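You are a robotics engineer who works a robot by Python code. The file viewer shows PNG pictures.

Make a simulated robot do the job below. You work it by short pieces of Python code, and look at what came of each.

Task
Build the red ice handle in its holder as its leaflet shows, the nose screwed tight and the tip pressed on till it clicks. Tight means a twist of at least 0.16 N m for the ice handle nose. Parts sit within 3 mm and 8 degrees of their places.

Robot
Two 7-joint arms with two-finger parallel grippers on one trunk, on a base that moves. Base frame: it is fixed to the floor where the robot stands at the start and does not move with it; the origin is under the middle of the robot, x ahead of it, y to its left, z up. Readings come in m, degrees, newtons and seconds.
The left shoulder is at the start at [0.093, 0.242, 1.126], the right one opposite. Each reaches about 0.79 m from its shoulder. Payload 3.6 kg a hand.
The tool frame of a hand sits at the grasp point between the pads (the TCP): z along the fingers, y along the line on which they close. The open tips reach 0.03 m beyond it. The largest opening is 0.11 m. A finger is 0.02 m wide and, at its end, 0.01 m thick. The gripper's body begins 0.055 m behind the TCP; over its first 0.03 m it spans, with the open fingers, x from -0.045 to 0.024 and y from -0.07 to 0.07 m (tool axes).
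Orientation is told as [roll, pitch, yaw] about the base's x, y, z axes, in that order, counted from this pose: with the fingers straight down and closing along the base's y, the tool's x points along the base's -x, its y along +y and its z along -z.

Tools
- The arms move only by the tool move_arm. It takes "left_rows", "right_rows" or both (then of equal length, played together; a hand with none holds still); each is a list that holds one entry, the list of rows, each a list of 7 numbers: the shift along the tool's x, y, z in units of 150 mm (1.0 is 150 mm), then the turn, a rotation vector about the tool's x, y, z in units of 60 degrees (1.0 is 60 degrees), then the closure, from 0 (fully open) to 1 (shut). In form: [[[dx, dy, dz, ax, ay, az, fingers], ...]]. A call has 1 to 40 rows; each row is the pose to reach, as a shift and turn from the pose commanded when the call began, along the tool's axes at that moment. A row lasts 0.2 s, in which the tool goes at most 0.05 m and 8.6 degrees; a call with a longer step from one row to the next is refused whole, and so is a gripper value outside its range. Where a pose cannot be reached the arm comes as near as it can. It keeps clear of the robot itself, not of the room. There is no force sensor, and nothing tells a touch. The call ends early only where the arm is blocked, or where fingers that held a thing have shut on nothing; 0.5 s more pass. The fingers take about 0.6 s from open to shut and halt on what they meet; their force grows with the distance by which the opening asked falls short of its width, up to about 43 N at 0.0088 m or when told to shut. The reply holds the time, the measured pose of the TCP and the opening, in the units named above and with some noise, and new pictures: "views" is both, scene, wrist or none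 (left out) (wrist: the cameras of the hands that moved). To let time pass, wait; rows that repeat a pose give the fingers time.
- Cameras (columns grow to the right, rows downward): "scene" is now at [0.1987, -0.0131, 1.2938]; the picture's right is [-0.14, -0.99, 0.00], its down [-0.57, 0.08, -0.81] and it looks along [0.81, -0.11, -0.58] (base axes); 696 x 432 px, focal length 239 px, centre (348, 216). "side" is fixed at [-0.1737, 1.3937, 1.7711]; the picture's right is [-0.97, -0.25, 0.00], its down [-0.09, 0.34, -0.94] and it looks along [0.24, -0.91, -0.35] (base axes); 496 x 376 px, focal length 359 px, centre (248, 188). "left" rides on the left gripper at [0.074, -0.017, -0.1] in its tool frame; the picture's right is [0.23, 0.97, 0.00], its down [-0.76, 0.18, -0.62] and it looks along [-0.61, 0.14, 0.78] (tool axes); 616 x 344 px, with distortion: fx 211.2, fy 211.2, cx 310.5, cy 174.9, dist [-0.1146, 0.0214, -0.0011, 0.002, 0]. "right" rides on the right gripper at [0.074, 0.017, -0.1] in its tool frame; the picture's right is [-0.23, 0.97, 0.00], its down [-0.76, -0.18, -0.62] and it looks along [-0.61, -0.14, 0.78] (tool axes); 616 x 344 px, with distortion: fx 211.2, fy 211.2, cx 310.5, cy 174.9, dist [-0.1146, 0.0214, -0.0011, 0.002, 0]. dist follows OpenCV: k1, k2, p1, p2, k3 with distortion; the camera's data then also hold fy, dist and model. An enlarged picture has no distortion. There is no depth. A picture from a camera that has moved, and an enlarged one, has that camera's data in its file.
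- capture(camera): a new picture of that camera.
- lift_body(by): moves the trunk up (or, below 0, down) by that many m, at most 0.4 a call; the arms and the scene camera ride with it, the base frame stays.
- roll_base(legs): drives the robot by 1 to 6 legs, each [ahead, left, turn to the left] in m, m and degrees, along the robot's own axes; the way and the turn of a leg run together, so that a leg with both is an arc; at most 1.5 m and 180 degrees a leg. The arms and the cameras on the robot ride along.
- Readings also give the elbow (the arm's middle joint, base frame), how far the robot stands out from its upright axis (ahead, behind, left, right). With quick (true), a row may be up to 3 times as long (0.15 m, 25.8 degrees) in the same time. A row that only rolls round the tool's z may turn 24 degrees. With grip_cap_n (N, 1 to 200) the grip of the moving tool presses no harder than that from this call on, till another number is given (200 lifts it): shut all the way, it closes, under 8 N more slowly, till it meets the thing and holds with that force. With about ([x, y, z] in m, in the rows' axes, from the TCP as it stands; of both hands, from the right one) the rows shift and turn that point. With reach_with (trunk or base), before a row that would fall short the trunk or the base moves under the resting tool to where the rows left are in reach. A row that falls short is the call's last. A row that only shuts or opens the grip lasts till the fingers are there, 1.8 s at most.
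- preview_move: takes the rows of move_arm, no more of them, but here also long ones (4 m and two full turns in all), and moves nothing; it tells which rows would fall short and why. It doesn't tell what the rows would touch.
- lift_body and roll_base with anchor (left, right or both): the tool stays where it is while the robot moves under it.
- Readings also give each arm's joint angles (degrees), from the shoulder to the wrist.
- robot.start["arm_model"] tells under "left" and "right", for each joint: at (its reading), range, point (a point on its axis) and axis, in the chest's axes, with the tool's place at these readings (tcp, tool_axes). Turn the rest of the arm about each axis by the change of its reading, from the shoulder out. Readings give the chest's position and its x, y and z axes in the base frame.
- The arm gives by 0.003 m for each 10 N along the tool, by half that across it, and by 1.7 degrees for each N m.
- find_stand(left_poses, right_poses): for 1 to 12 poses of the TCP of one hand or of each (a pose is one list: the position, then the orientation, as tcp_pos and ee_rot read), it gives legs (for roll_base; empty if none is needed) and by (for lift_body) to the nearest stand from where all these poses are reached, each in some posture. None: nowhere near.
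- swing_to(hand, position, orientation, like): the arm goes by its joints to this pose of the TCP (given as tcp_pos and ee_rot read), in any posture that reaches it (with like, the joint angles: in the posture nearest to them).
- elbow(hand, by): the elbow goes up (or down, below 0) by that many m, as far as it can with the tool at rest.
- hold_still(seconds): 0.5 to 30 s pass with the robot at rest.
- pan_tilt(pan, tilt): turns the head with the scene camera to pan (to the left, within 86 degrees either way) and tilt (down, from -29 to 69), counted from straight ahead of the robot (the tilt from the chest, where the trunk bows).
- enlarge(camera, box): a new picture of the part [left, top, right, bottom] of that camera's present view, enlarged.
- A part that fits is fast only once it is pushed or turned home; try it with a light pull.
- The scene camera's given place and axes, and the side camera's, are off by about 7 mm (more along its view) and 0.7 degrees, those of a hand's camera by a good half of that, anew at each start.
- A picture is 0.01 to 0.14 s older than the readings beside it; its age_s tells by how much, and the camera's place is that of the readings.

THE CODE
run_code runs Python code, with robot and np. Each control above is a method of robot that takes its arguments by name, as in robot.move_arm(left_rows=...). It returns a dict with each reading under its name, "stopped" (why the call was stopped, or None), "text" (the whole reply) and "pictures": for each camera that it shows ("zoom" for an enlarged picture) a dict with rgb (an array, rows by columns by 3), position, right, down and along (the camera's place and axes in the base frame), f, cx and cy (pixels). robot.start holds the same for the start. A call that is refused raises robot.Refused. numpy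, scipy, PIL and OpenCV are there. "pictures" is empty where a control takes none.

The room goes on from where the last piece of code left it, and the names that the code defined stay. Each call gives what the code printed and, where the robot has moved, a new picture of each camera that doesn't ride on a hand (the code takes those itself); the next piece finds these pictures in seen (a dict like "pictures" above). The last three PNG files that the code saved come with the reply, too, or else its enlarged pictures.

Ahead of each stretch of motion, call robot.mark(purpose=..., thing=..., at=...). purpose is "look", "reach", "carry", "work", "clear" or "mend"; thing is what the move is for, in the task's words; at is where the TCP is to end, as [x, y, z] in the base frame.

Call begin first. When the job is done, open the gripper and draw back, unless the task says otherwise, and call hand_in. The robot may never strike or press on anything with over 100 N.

Request:
begin()

```text
The code runs in /workdir/runs/start0.
time_s: 0.0
left_tcp_pos: [0.4216, 0.2331, 1.1362]
left_ee_rot: [0.0, 0.0, 0.1]
left_gripper_width: 0.1101
left_joint angles: [143.7, 51.1, -103.2, 112.1, 163.9, -122.6, 102.9]
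left_elbow: [0.2601, 0.4674, 1.2663]
right_tcp_pos: [0.3938, -0.1225, 1.1862]
right_ee_rot: [0.0, 0.1, -0.1]
right_gripper_width: 0.1099
right_joint angles: [144.5, 33.1, -93.6, 105.8, -92.5, 122.9, -147.8]
right_elbow: [0.2953, -0.3869, 1.3139]
trunk travel left (down, up): [-0.243, 0.52]
robot x, y, heading: [0.002, 0.001, -0.1]
stands out: [0.476, 0.27, 0.536, 0.448]
chest position: [0.0733, 0.0013, 1.1295]
chest axes: [[0.979, 0.0, -0.204], [0.0, 1.0, -0.0001], [0.204, 0.0001, 0.979]]
head pan, tilt: [-8.0, 35.4]
at 0 s; pictures: scene, side
```

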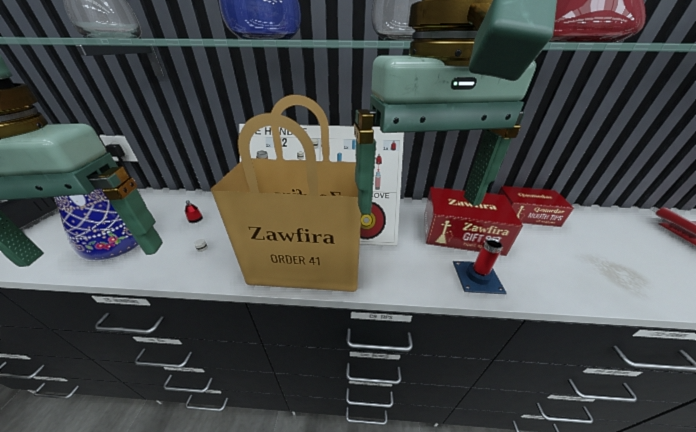

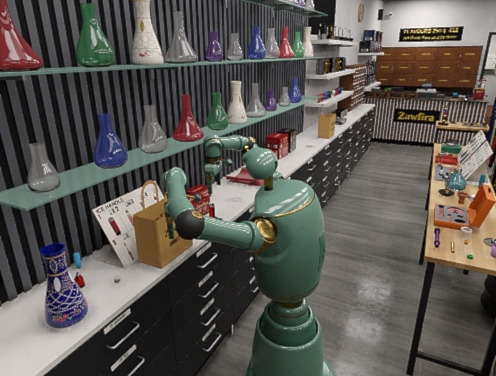

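```python
from PIL import Image
import json
def save(p,name,scale=1):
    im=Image.fromarray(p['rgb'])
    if scale!=1: im=im.resize((im.width*scale,im.height*scale),Image.LANCZOS)
    im.save(name)
print(robot.start.keys())
print({k:v for k,v in robot.start.items() if k not in('pictures','text')})
a=robot.enlarge(camera='scene',box=[220,100,420,260]); save(a['pictures']['zoom'],'a.png')
print({k:v for k,v in a['pictures']['zoom'].items() if k!='rgb'},a['pictures']['zoom']['rgb'].shape)
b=robot.enlarge(camera='side',box=[60,180,220,300]); save(b['pictures']['zoom'],'b.png')
c=robot.enlarge(camera='scene',box=[420,180,600,310]); save(c['pictures']['zoom'],'c.png')
```

```text
dict_keys(['stopped', 'text', 'time_s', 'left_tcp_pos', 'left_ee_rot', 'left_gripper_width', 'left_joint angles', 'left_elbow', 'right_tcp_pos', 'right_ee_rot', 'right_gripper_width', 'right_joint angles', 'right_elbow', 'trunk travel left (down, up)', 'robot x, y, heading', 'stands out', 'chest position', 'chest axes', 'head pan, tilt', 'pictures', 'arm_model'])
{'stopped': None, 'time_s': 0.0, 'left_tcp_pos': [0.4216, 0.2331, 1.1362], 'left_ee_rot': [0.0, 0.0, 0.1], 'left_gripper_width': 0.1101, 'left_joint angles': [143.7, 51.1, -103.2, 112.1, 163.9, -122.6, 102.9], 'left_elbow': [0.2601, 0.4674, 1.2663], 'right_tcp_pos': [0.3938, -0.1225, 1.1862], 'right_ee_rot': [0.0, 0.1, -0.1], 'right_gripper_width': 0.1099, 'right_joint angles': [144.5, 33.1, -93.6, 105.8, -92.5, 122.9, -147.8], 'right_elbow': [0.2953, -0.3869, 1.3139], 'trunk travel left (down, up)': [-0.243, 0.52], 'robot x, y, heading': [0.002, 0.001, -0.1], 'stands out': [0.476, 0.27, 0.536, 0.448], 'chest position': [0.0733, 0.0013, 1.1295], 'chest axes': [[0.979, 0.0, -0.204], [0.0, 1.0, -0.0001], [0.204, 0.0001, 0.979]], 'head pan, tilt':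 [-8.0, 35.4], 'arm_model': {'left': {'at': [143.68, 51.07, -103.19, 112.08, 163.86, -122.59, 102.91], 'range': [[-66.0, 170.0], [-23.0, 147.0], [-147.0, 147.0], [2.0, 144.0], [-164.0, 164.0], [-164.0, 164.0], [-172.0, 172.0]], 'point': [[0.0193, 0.1736, 0.0002], [0.0193, 0.2417, 0.0002], [0.0541, 0.3145, 0.0476], [0.1538, 0.4665, 0.1721], [0.2119, 0.4016, 0.2141], [0.2992, 0.2333, 0.2631], [0.3104, 0.2333, 0.2092]], 'axis': [[0.0, -1.0, -0.0001], [-0.8061, 0.0, 0.5918], [-0.3719, -0.7779, -0.5066], [0.6798, 0.1434, -0.7192], [-0.446, 0.8593, -0.2503], [-0.9287, 0.1924, 0.3171], [-0.2043, 0.0001, 0.9789]], 'slides': [False, False, False, False, False, False, False], 'tcp': [0.338, 0.2333, 0.0771], 'tool_axes': [[-0.9789, -0.0013, -0.2043], [-0.0013, 1.0, -0.0004], [0.2043, -0.0001, -0.9789]]}, 'right': {'at': [144.54, 33.09, -93.6, 105.79, -92.48, 122.91, -147.78], 'range': [[-66.0, 170.0], [-23.0, 147.0], [-147.0, 147.0], [2.0, 144.0], [-164.0, 164.0], [-164.0, 164.0], [-172.0, 172.0]], 'point': [[0.0193, -0.1737, 0.0002], [0.0193, -0.2418, 0.0002], [0.0648, -0.2929, 0.0641], [0.1815, -0.3878, 0.225], [0.2185, -0.3086, 0.2665], [0.2617, -0.1219, 0.3069], [0.2729, -0.1219, 0.253]], 'axis': [[0.0, -1.0, -0.0001], [0.8149, 0.0, -0.5796], [0.4856, -0.5461, 0.6826], [-0.7934, 0.0526, 0.6064], [0.221, 0.9532, 0.2065], [-0.3504, 0.7325, -0.5837], [0.2036, 0.0, -0.9791]], 'slides': [False, False, False, False, False, False, False], 'tcp': [0.3004, -0.1219, 0.1209], 'tool_axes': [[-0.9791, -0.0003, -0.2036], [-0.0003, 1.0, -0.0001], [0.2036, 0.0, -0.9791]]}}}
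{'position': array([ 0.1987, -0.0131,  1.2938]), 'right': array([-1.395e-01, -9.902e-01,  1.000e-04]), 'down': array([-0.5747,  0.0809, -0.8143]), 'along': array([ 0.8064, -0.1137, -0.5804]), 'f': 645.7, 'cx': 423.6, 'cy': 313.2, 'age_s': 0.094} (432, 696, 3)
at 0 s; pictures: a.png, b.png, c.png
```

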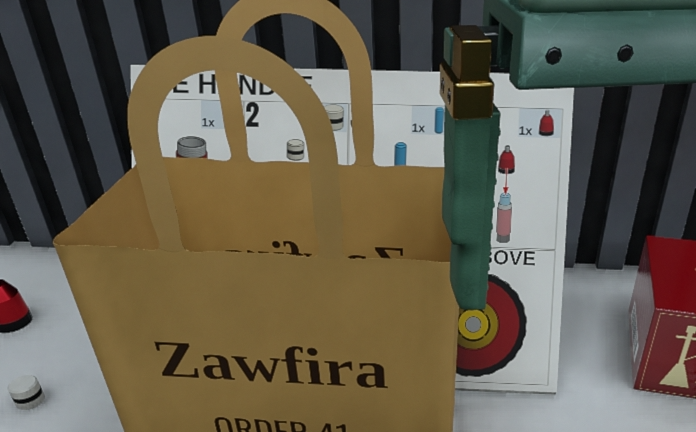

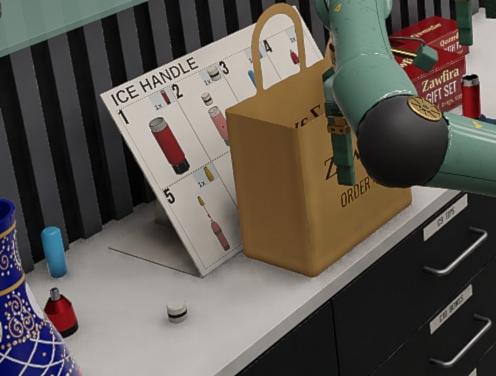

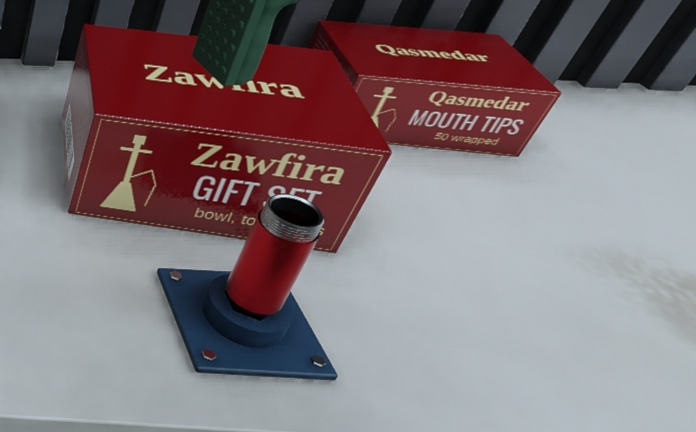

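```python
b=robot.enlarge(camera='side',box=[88,185,172,275]); save(b['pictures']['zoom'],'a.png',2)
l=robot.capture(camera='left'); save(l['pictures']['left'],'b.png',2)
r=robot.capture(camera='right'); save(r['pictures']['right'],'c.png',2)
print({k:v for k,v in l['pictures']['left'].items() if k!='rgb'})
print({k:v for k,v in r['pictures']['right'].items() if k!='rgb'})
```

```text
{'position': array([0.3485, 0.2156, 1.237 ]), 'right': array([-2.288e-01,  9.734e-01,  3.000e-04]), 'down': array([0.7611, 0.1786, 0.6235]), 'along': array([ 0.607 ,  0.1429, -0.7818]), 'f': 211.2, 'cx': 310.5, 'cy': 174.9, 'fy': 211.2, 'dist': array([-0.1146,  0.0214, -0.0011,  0.002 ,  0.    ]), 'model': 'radial', 'age_s': 0.124}
{'position': array([ 0.3193, -0.1045,  1.2853]), 'right': array([0.2271, 0.9739, 0.0018]), 'down': array([ 0.7616, -0.1787,  0.6228]), 'along': array([ 0.6068, -0.1401, -0.7824]), 'f': 211.2, 'cx': 310.5, 'cy': 174.9, 'fy': 211.2, 'dist': array([-0.1146,  0.0214, -0.0011,  0.002 ,  0.    ]), 'model': 'radial', 'age_s': 0.108}
at 0 s; pictures: a.png, b.png, c.png
```

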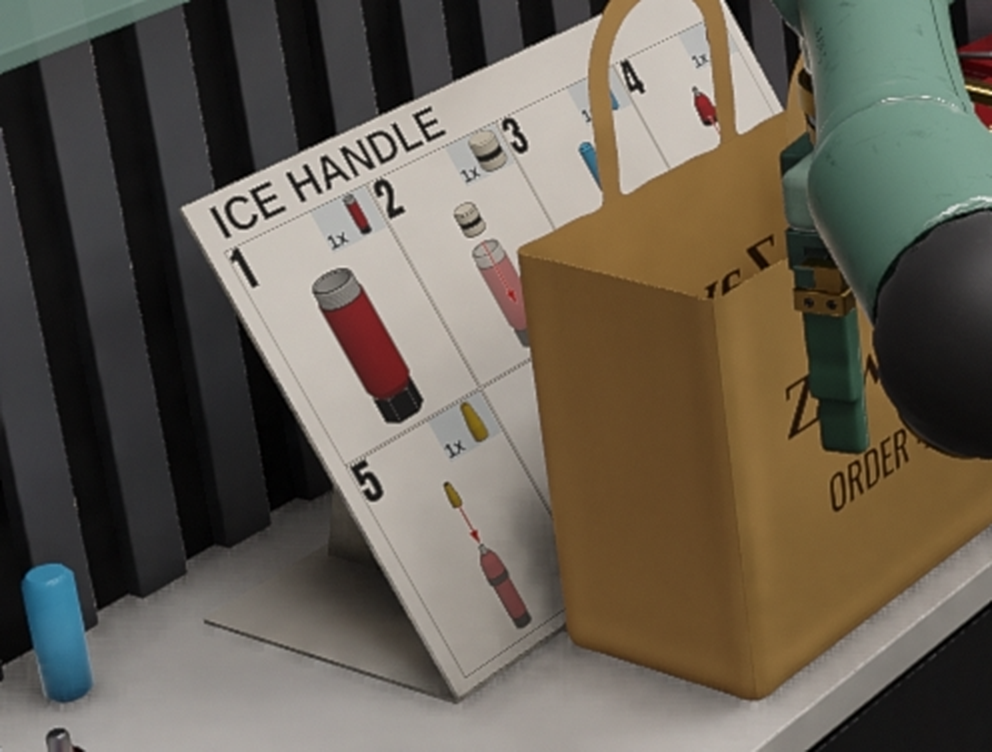

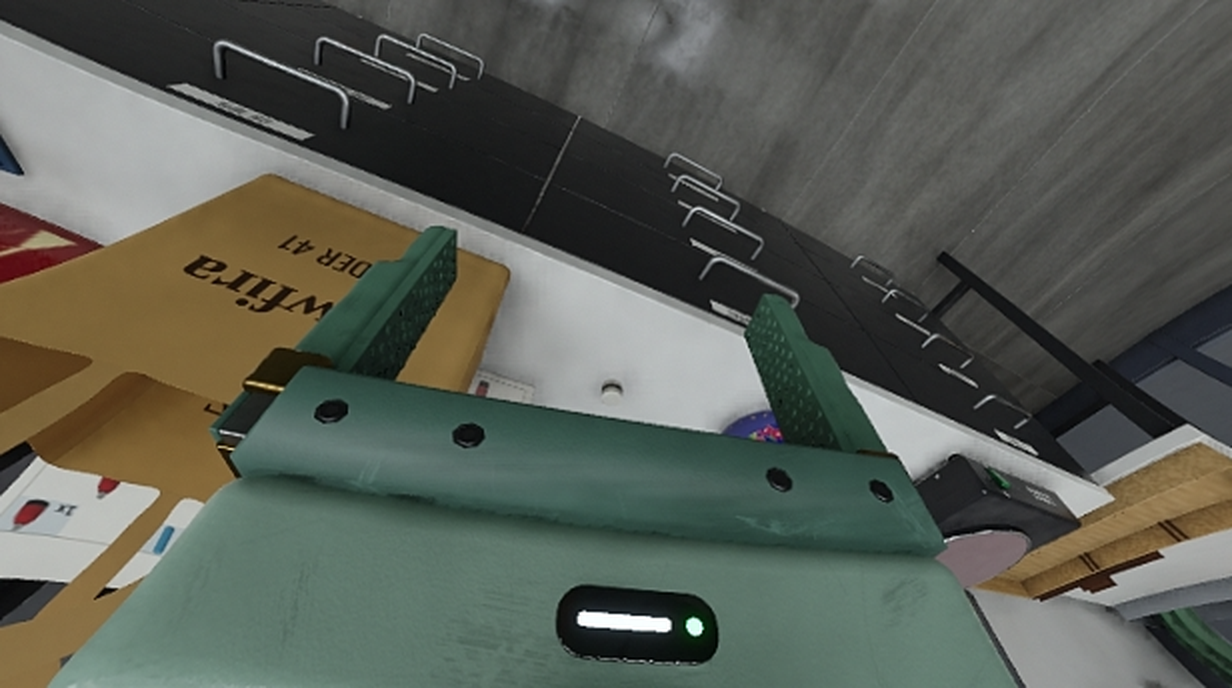

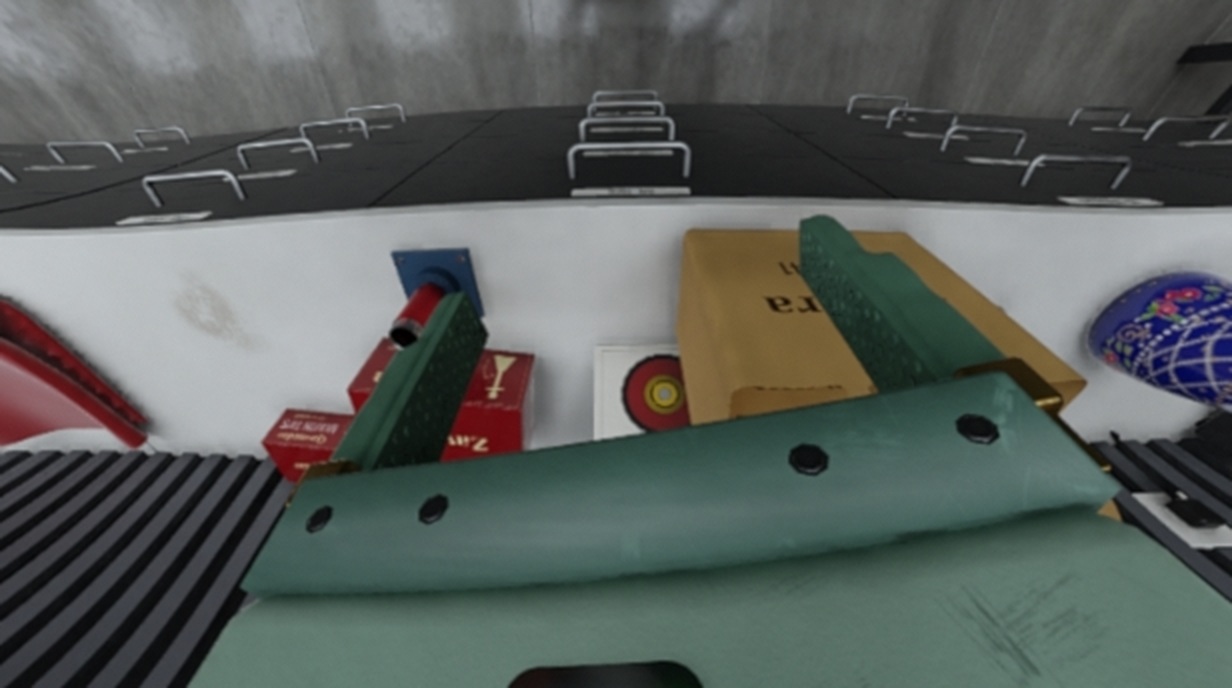

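```python
b=robot.enlarge(camera='side',box=[25,230,135,335]); save(b['pictures']['zoom'],'a.png',2)
b=robot.enlarge(camera='scene',box=[100,160,260,270]); save(b['pictures']['zoom'],'b.png',2)
b=robot.enlarge(camera='side',box=[170,130,300,230]); save(b['pictures']['zoom'],'c.png',2)
```

```text
at 0 s; pictures: a.png, b.png, c.png
```

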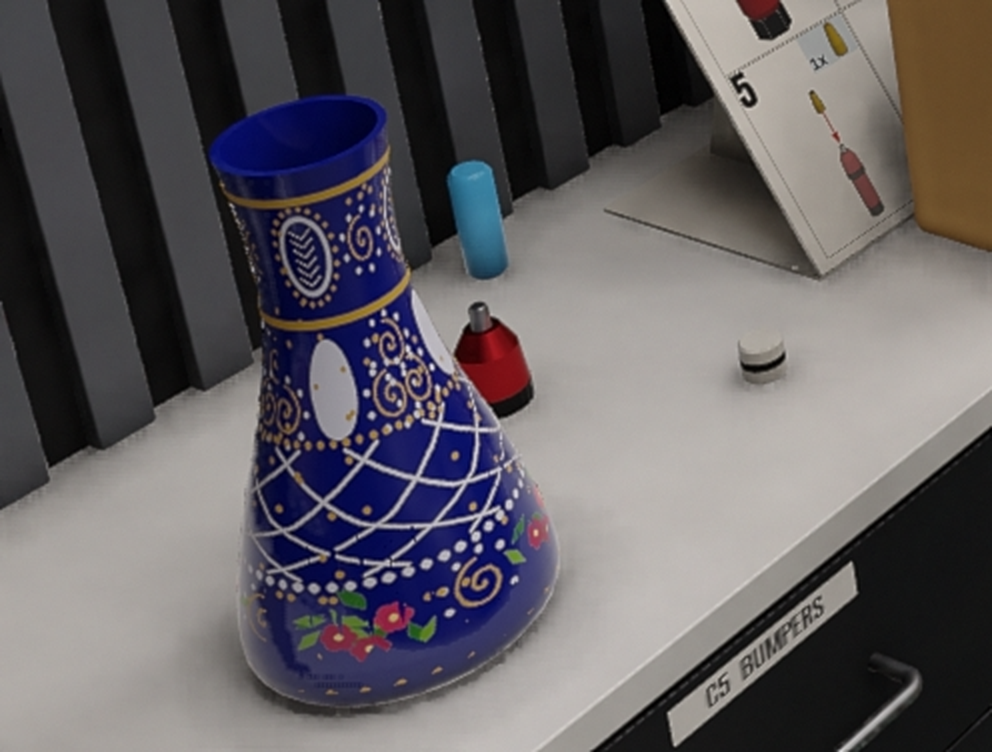

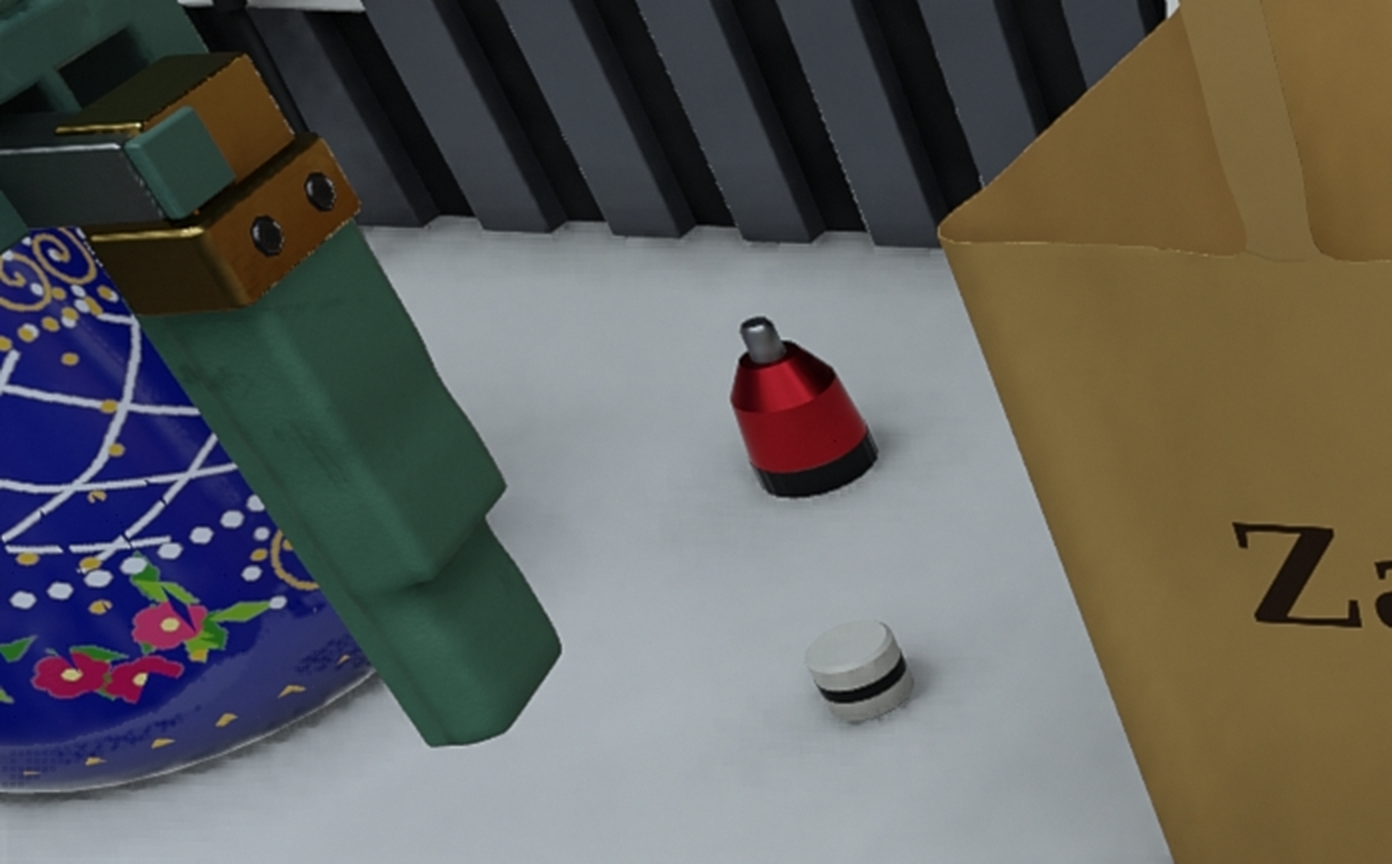

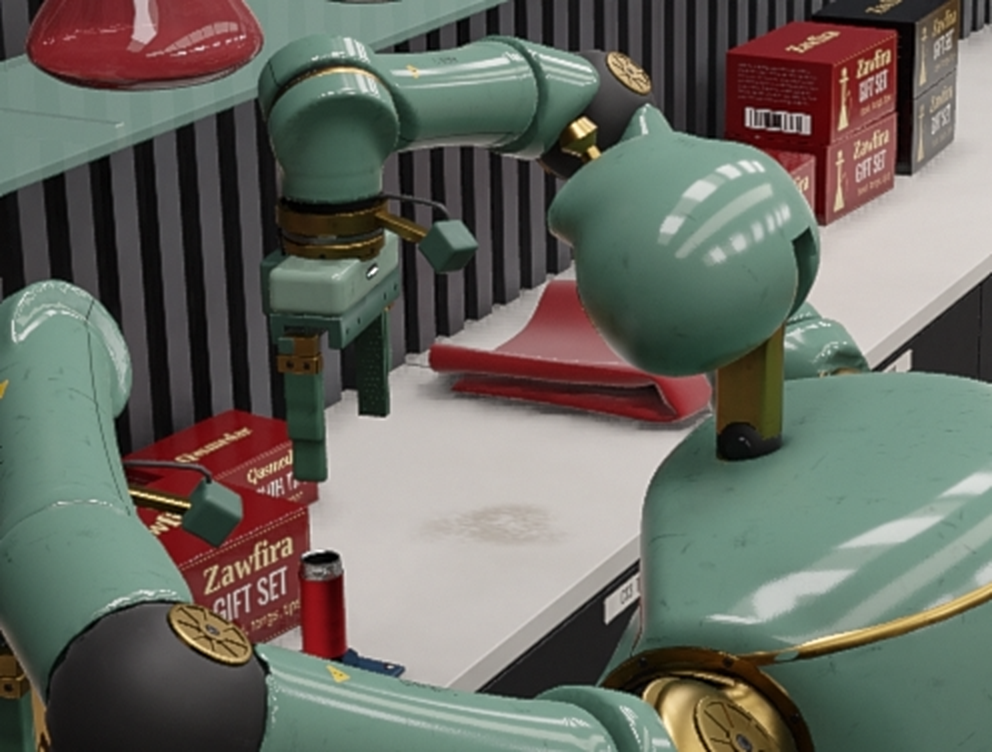

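```python
b=robot.enlarge(camera='scene',box=[300,280,460,400]); save(b['pictures']['zoom'],'a.png',1)
b=robot.enlarge(camera='scene',box=[536,170,696,360]); save(b['pictures']['zoom'],'b.png',1)
b=robot.capture(camera='scene'); save(b['pictures']['scene'],'c.png',2)
```

```text
at 0 s; pictures: a.png, b.png, c.png
```

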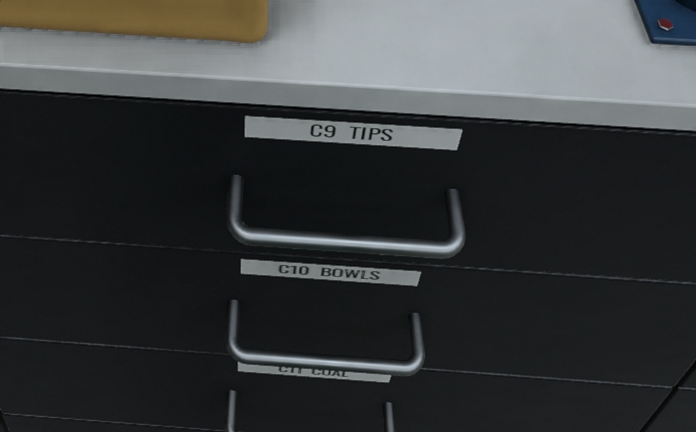

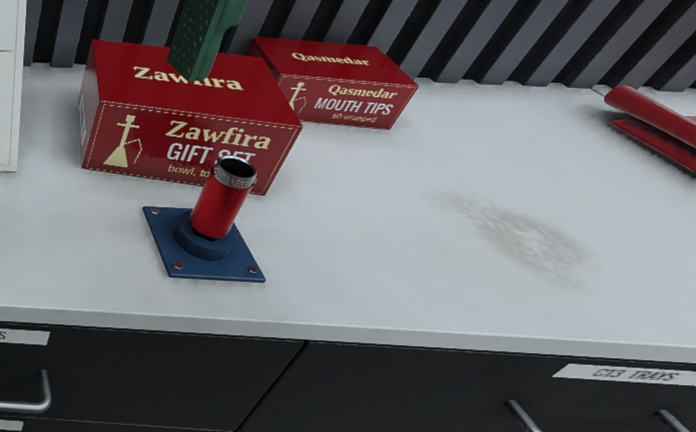

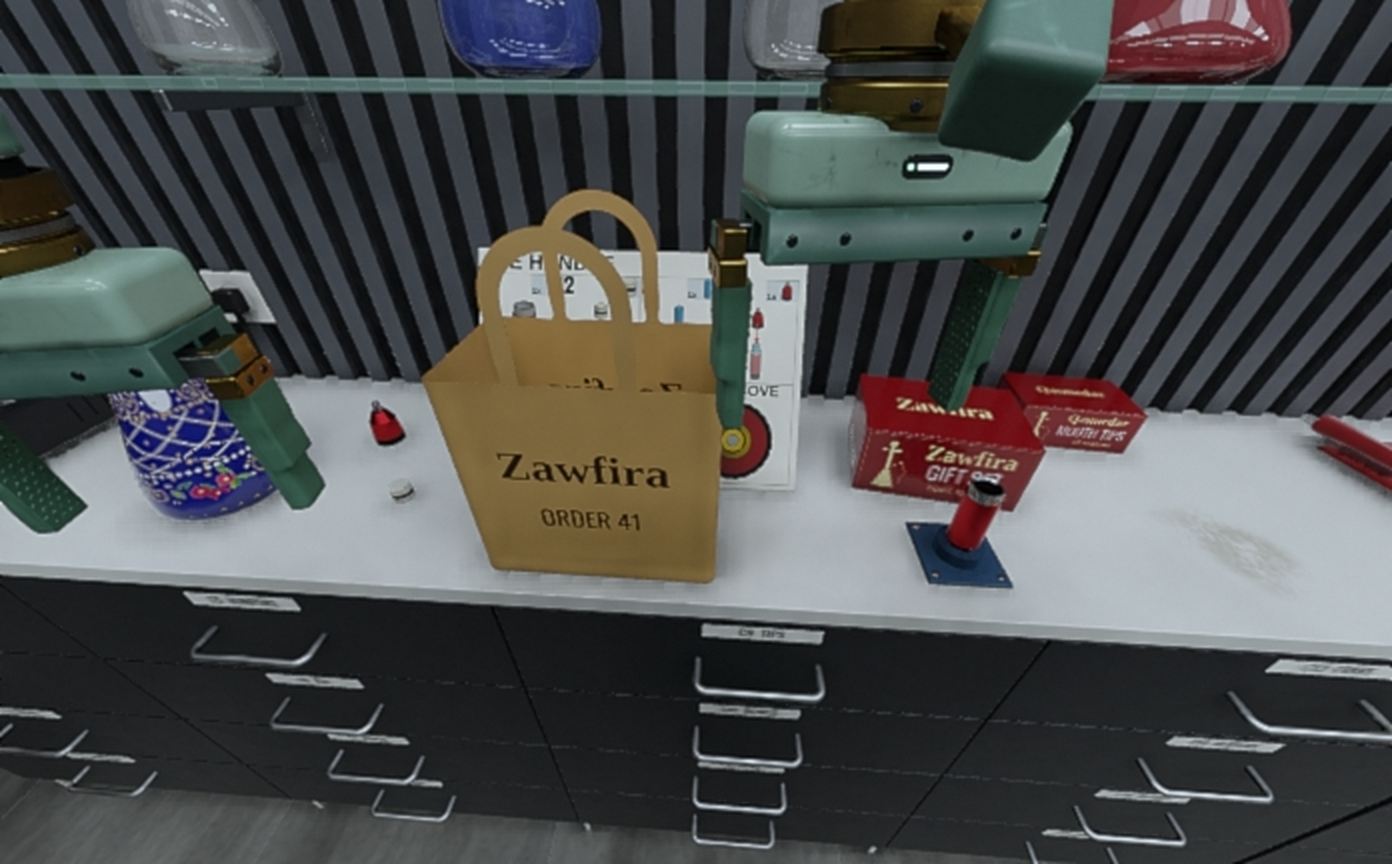

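```python
b=robot.enlarge(camera='right',box=[170,100,370,240]); save(b['pictures']['zoom'],'a.png',2)
b=robot.enlarge(camera='left',box=[220,120,400,230]); save(b['pictures']['zoom'],'b.png',2)
b=robot.capture(camera='side'); save(b['pictures']['side'],'c.png',3)
```

```text
at 0 s; pictures: a.png, b.png, c.png
```

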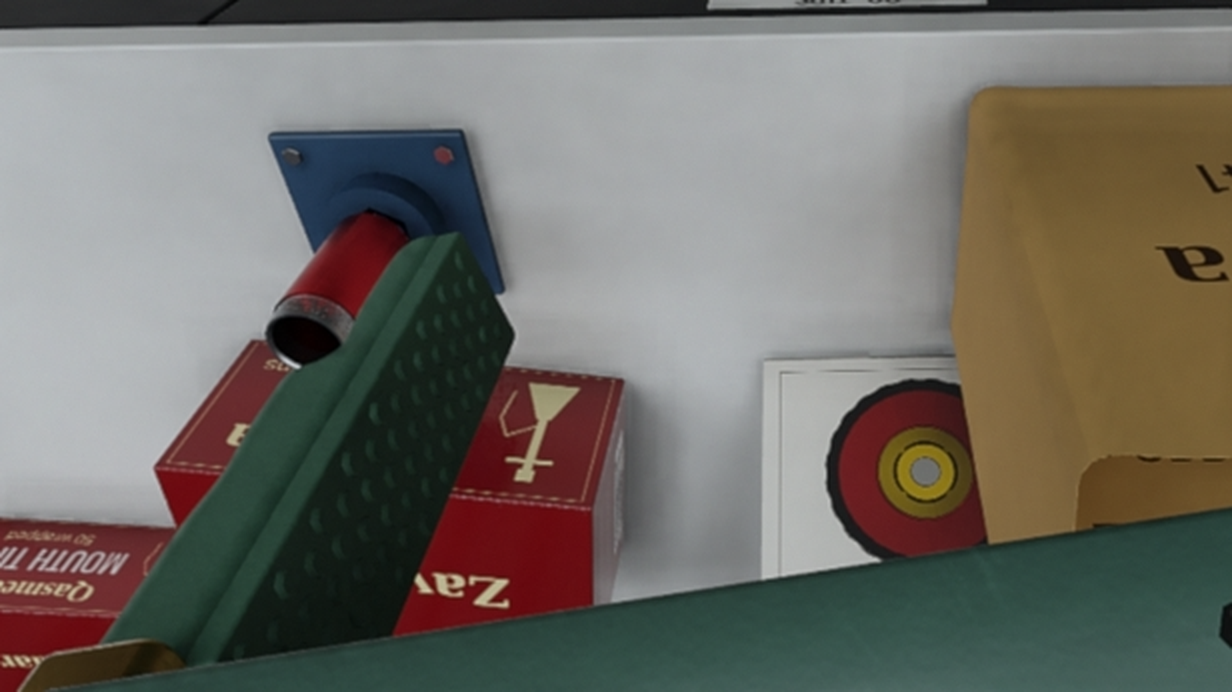

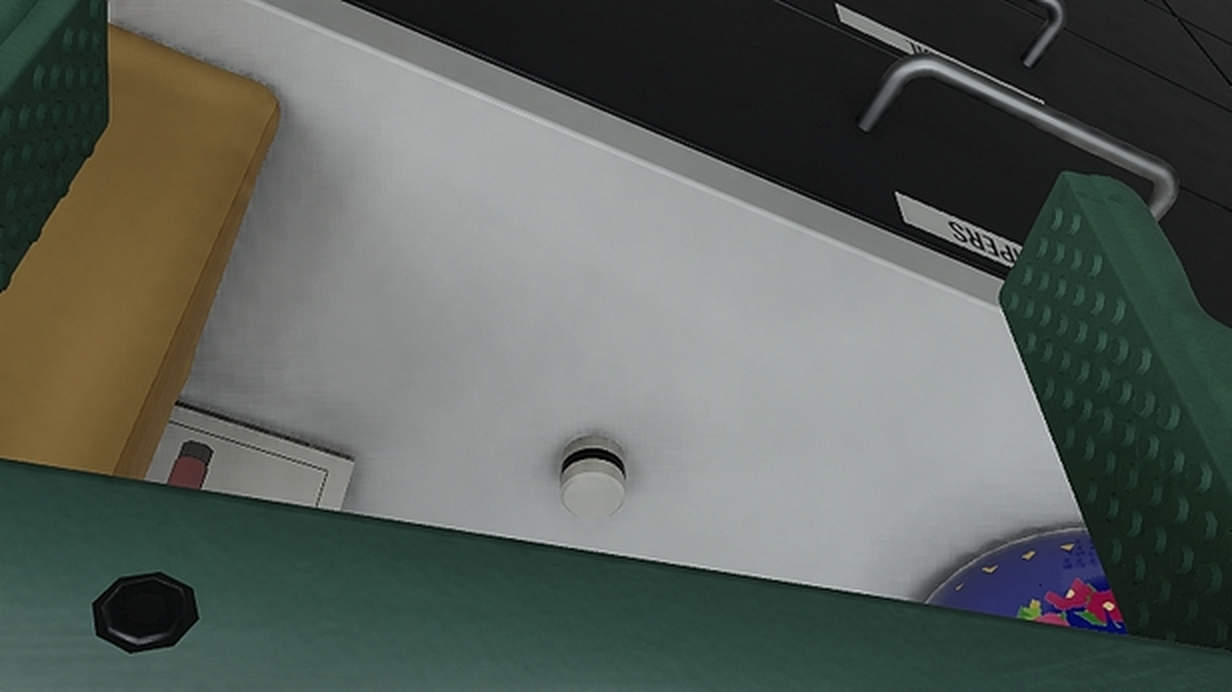

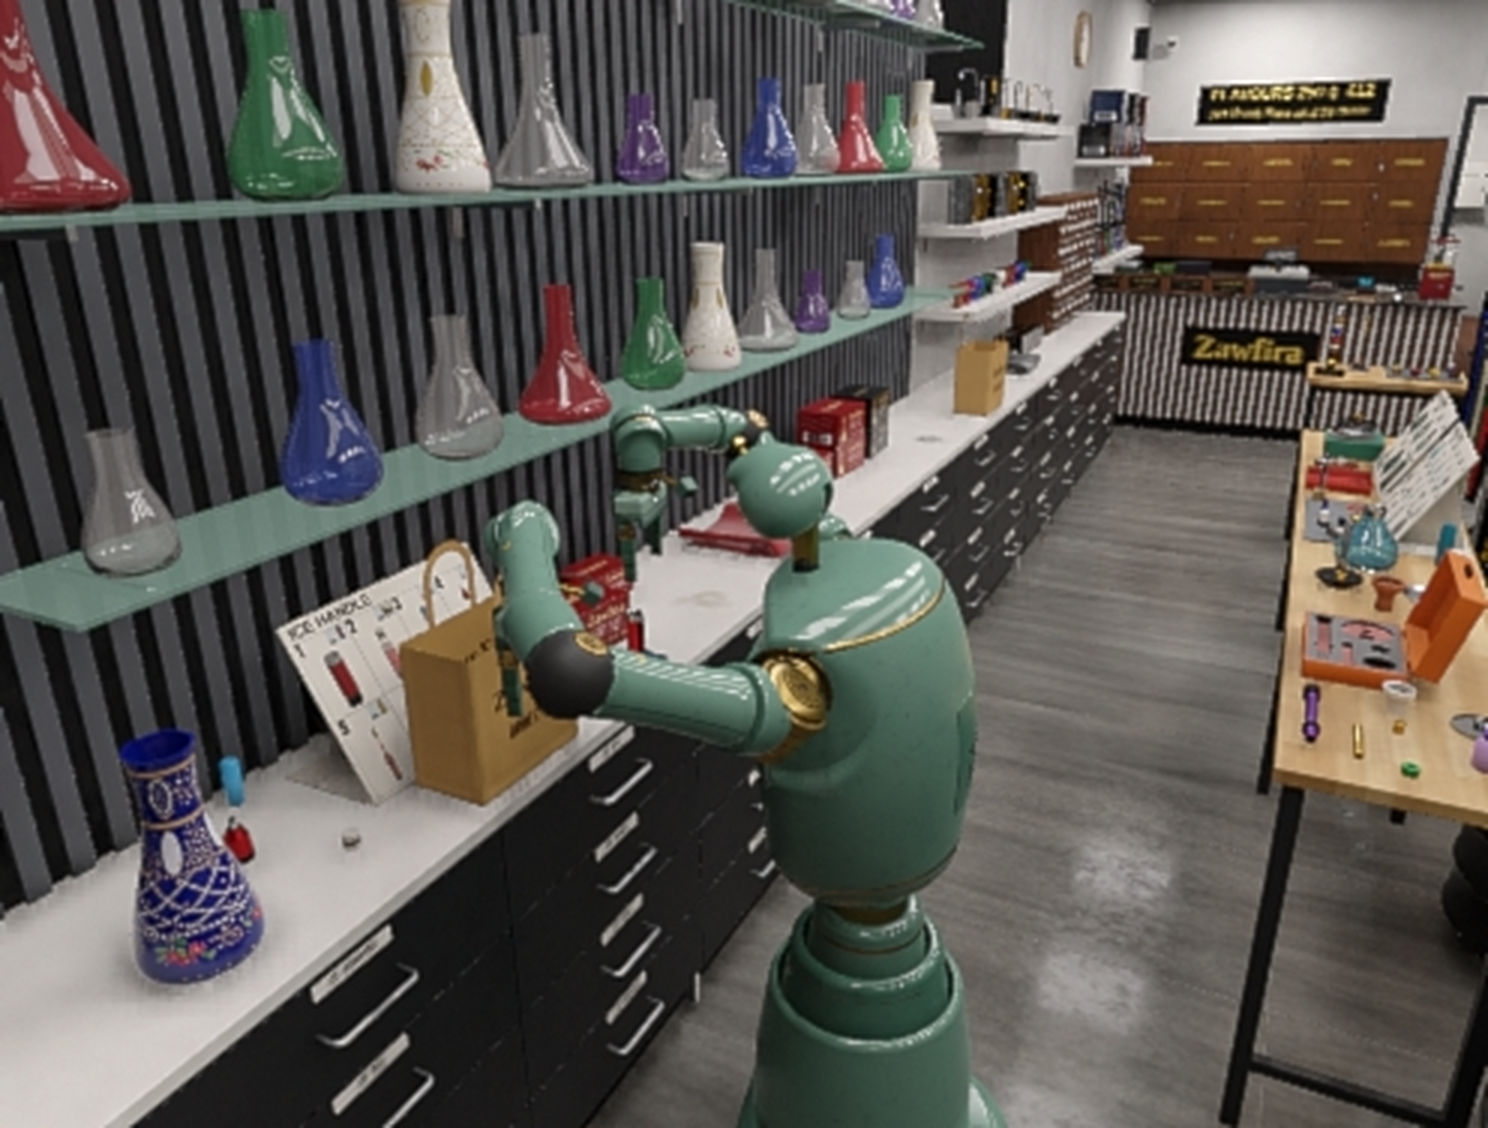

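```python
import cv2
from scipy.spatial.transform import Rotation as R
def ray(p,u,v):
    if 'dist' in p and p['dist'] is not None:
        K=np.array([[p['f'],0,p['cx']],[0,p.get('fy',p['f']),p['cy']],[0,0,1]])
        xy=cv2.undistortPointsIter(np.array([[[u,v]]],float),K,np.array(p['dist'],float),None,None,(3,100,1e-9))[0,0]
    else:
        xy=[(u-p['cx'])/p['f'],(v-p['cy'])/p['f']]
    d=np.array(p['right'])*xy[0]+np.array(p['down'])*xy[1]+np.array(p['along'])
    return np.array(p['position'],float),d/np.linalg.norm(d)
def onz(p,u,v,z):
    o,d=ray(p,u,v); return o+d*(z-o[2])/d[2]
def tri(rs):
    A=np.zeros((3,3));b=np.zeros(3)
    for o,d in rs:
        M=np.eye(3)-np.outer(d,d);A+=M;b+=M@o
    x=np.linalg.solve(A,b)
    return x,[round(float(np.linalg.norm(np.cross(x-o,d))),4) for o,d in rs]
def proj(p,X):
    X=np.atleast_2d(np.array(X,float))-p['position']
    c=np.stack([X@p['right'],X@p['down'],X@p['along']],1)
    if 'dist' in p and p['dist'] is not None:
        K=np.array([[p['f'],0,p['cx']],[0,p.get('fy',p['f']),p['cy']],[0,0,1]])
        return cv2.projectPoints(c,np.zeros(3),np.zeros(3),K,np.array(p['dist'],float))[0][:,0]
    return np.stack([p['cx']+p['f']*c[:,0]/c[:,2],p['cy']+p['f']*c[:,1]/c[:,2]],1)
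np.set_printoptions(precision=4,suppress=True)
def zoom(cam,box): return robot.enlarge(camera=cam,box=[int(x) for x in box])['pictures']['zoom']
def cap(cam): return robot.capture(camera=cam)['pictures'][cam]
S=cap('scene');D=cap('side');L=cap('left');Rr=cap('right')
zs=zoom('scene',[100,160,260,270]); zd=zoom('side',[25,230,135,335]); zl=zoom('left',[220,120,400,230]); zr=zoom('right',[170,100,370,240]); zh=zoom('scene',[420,180,600,310]); zdh=zoom('side',[170,130,300,230])
print('plug top',tri([ray(zs,850/2,648/2),ray(zd,761/2,345/2),ray(zl,593/2,496/2)]))
print('plug top',tri([ray(zs,850/2,648/2),ray(zl,593/2,496/2)]))
print('nose top',tri([ray(zs,757/2,325/2),ray(zd,479/2,306/2)]))
print('body top',tri([ray(zh,295,211),ray(zr,304/2,338/2),ray(zdh,320/2,557/2)]))
print('holder corner FR',tri([ray(zh,337,377),ray(zr,270/2,133/2)]))
print('holder corner FL',tri([ray(zh,196,370),ray(zr,463/2,130/2)]))
print('holder corner BL',tri([ray(zh,158,268),ray(zr,504/2,292/2)]))
```

```text
plug top (array([0.6855, 0.2862, 0.8953]), [0.0039, 0.0043, 0.002])
plug top (array([0.6782, 0.2823, 0.9049]), [0.0009, 0.0009])
nose top (array([0.8192, 0.3497, 0.9388]), [0.0025, 0.0025])
body top (array([ 0.482 , -0.3281,  1.0015]), [0.0063, 0.0059, 0.0015])
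holder corner FR (array([ 0.4404, -0.3626,  0.9052]), [0.0059, 0.0059])
holder corner FL (array([ 0.4608, -0.2885,  0.8972]), [0.0057, 0.0057])
holder corner BL (array([ 0.541 , -0.3063,  0.8982]), [0.0058, 0.0058])
at 0 s; pictures: 024_zoom.png, 025_zoom.png, 026_zoom.png
```

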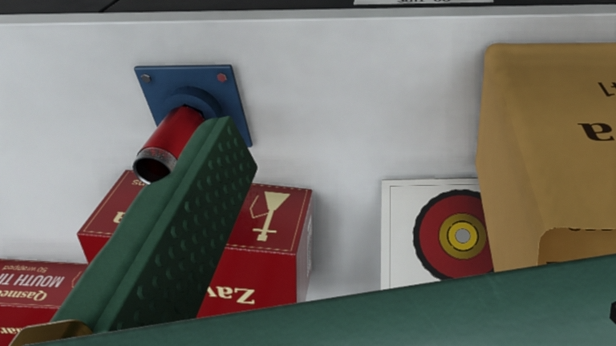

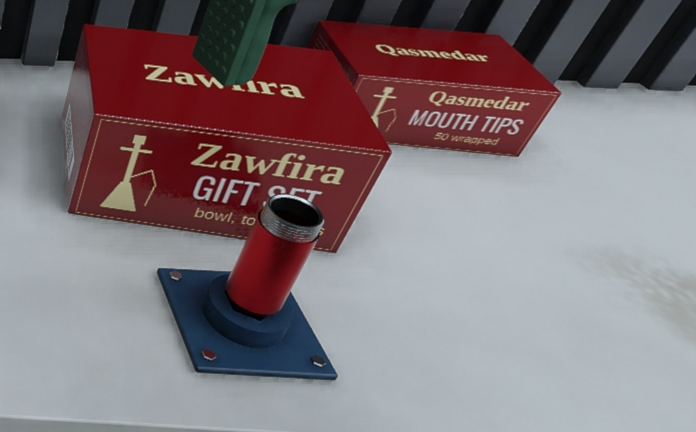

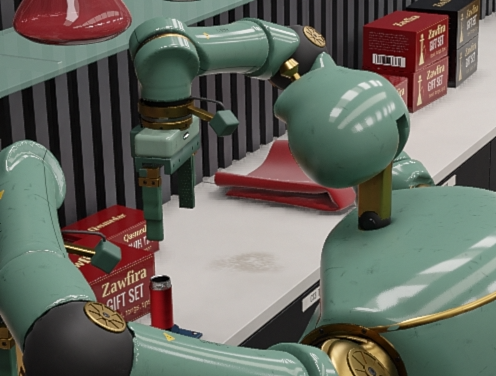

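```python
zt=0.888
for n,(u,v) in dict(edgeL=(0,557),edgeM=(700,601),edgeR=(1390,640),bagFL=(492,568),bagFR=(714,583),wallL=(330,380),wallR=(1200,413),vaseF=(200,519),leafR=(795,490),boxFL=(853,486),boxFR=(1013,511),nose=(388,436),plug=(403,495)).items():
    print(n,onz(S,u/2,v/2,zt))
for n,(u,v) in dict(blue=(488,268),nose=(500,398),plug=(765,375),leafL=(820,275),leafback=(606,210),vase=(400,600)).items():
    print(n,onz(zd,u/2,v/2,zt))
print('bag top FL',tri([ray(S,425/2,379/2),ray(D,465/3,664/3)]))
print('bag handle',tri([ray(S,545/2,228/2),ray(D,450/3,540/3)]),tri([ray(S,595/2,191/2),ray(D,450/3,540/3)]))
print('leaf top L',tri([ray(S,479/2,248/2),ray(D,275/3,628/3)]))
# shelf front edge: plane from scene, ray from side
o,d1=ray(S,0,41);_,d2=ray(S,690,47); n=np.cross(d1,d2)
for uv in [(78,627),(600,432),(300,545)]:
    o2,d=ray(D,uv[0]/3,uv[1]/3); print('shelf',o2+d*((o-o2)@n)/(d@n))
print('blue proj scene',proj(S,onz(zd,488/2,268/2,zt)))
```

```text
edgeL [0.6382 0.6767 0.888 ]
edgeM [ 0.4801 -0.0568  0.888 ]
edgeR [ 0.3524 -0.6713  0.888 ]
bagFL [0.5497 0.1527 0.888 ]
bagFR [ 0.4989 -0.0739  0.888 ]
wallL [1.0035 0.511  0.888 ]
wallR [ 0.7039 -0.8726  0.888 ]
vaseF [0.6702 0.5038 0.888 ]
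leafR [ 0.6216 -0.1977  0.888 ]
boxFL [ 0.6186 -0.2724  0.888 ]
boxFR [ 0.5501 -0.4427  0.888 ]
nose [0.8147 0.3495 0.888 ]
plug [0.6803 0.2841 0.888 ]
blue [0.8986 0.2521 0.888 ]
nose [0.8009 0.3654 0.888 ]
plug [0.6672 0.3079 0.888 ]
leafL [0.6948 0.2074 0.888 ]
leafback [0.8708 0.1751 0.888 ]
vase [0.7348 0.525  0.888 ]
bag top FL (array([0.5571, 0.1524, 1.1088]), [0.0001, 0.0001])
bag handle (array([0.6229, 0.0442, 1.2279]), [0.0244, 0.0244]) (array([0.6475, 0.0069, 1.2321]), [0.0063, 0.0063])
leaf top L (array([0.8515, 0.1684, 1.1364]), [0.0025, 0.0025])
shelf [0.7996 0.5328 1.3004]
shelf [ 0.6035 -0.5015  1.2928]
shelf [0.7392 0.2303 1.2982]
blue proj scene [[236.0818 200.3638]]
at 0 s; pictures: none, as the robot has not moved
```

```python
th=np.radians(-12); N=np.array([np.cos(th),np.sin(th),0]); T=np.array([-np.sin(th),np.cos(th),0]); Z=np.array([0,0,1.])
def W(n,t,z): return n*N+t*T+z*Z
def C(p): p=np.array(p); return np.array([p@N,p@T,p[2]])
R0=np.diag([-1.,1,-1])
def Rot(rpy): return R.from_euler('xyz',rpy,degrees=True).as_matrix()@R0
def rpy(M): return R.from_matrix(M@R0.T).as_euler('xyz',degrees=True)
poses=[[0.68,0.284,0.915,0,0,0],[0.815,0.35,0.92,0,0,0],[0.905,0.24,0.94,0,-30,-12],[0.482,-0.328,1.03,0,0,-50],[0.482,-0.328,1.1,0,-30,-60]]
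r=robot.find_stand(left_poses=poses); print(r['text'])
r=robot.preview_move(left_rows=[[[-0.26/0.15,0.05/0.15,0.22/0.15,0,0,0,0]]]); print(r)
```

```text
legs: [[0.15, 0.075, 0.0], [0.0, 0.0, -60.0]]
by: 0.0
{'stopped': None, 'text': 'every row is in reach', 'every row is in reach': '', 'pictures': {}}
at 0 s; pictures: scene, side
```

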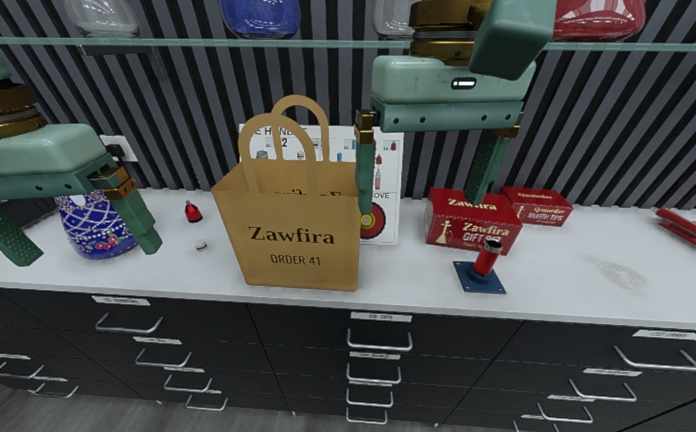

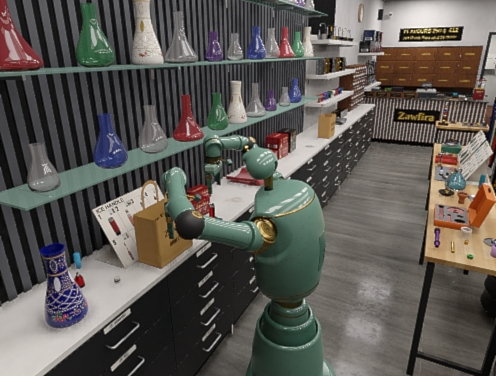

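```python
AM=robot.start['arm_model']
def fk(side,q):
    m=AM[side]; Rm=np.eye(3); t=np.zeros(3); pts=[];axs=[]
    for i in range(7):
        p=Rm@np.array(m['point'][i])+t; a=Rm@np.array(m['axis'][i]); a/=np.linalg.norm(a)
        pts.append(p);axs.append(a)
        Q=cv2.Rodrigues(a*np.radians(q[i]-m['at'][i]))[0]
        Rm=Q@Rm; t=Q@(t-p)+p
    return Rm@np.array(m['tcp'])+t, Rm@np.array(m['tool_axes']).T, np.array(pts),np.array(axs)
p,M,pts,axs=fk('left',AM['left']['at'])
CA=np.array(robot.start['chest axes']).T; CP=np.array(robot.start['chest position'])
print(CA@p+CP, CA@M, (pts@CA.T+CP))
for i in range(6): print(i,np.degrees(np.arccos(axs[i]@axs[i+1])))
print(np.linalg.norm(pts[3]-pts[1]),np.linalg.norm(pts[5]-pts[3]))
for e in [2,20,40,144]:
    q=list(AM['left']['at']);q[3]=e; pp=fk('left',q)[2]; print(e,np.linalg.norm(pp[5]-pp[1]))
```

```text
[0.4199 0.2346 1.136 ] [[-1.     -0.0014  0.0003]
 [-0.0013  1.     -0.0002]
 [-0.0003 -0.0002 -1.    ]] [[0.0922 0.1749 1.1257]
 [0.0922 0.243  1.1257]
 [0.136  0.3158 1.165 ]
 [0.259  0.4678 1.2666]
 [0.3244 0.4029 1.2958]
 [0.4199 0.2346 1.326 ]
 [0.4199 0.2346 1.271 ]]
0 90.00339072276529
1 90.00099059151202
2 90.00124674256345
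3 89.9972164357766
4 59.98972627602885
5 59.98991381108351
0.31332874110109976 0.28948989619674126
2 0.600907799443108
20 0.6010178918787056
40 0.5838232169178955
144 0.24200607142162614
at 0 s; pictures: none, as the robot has not moved
```

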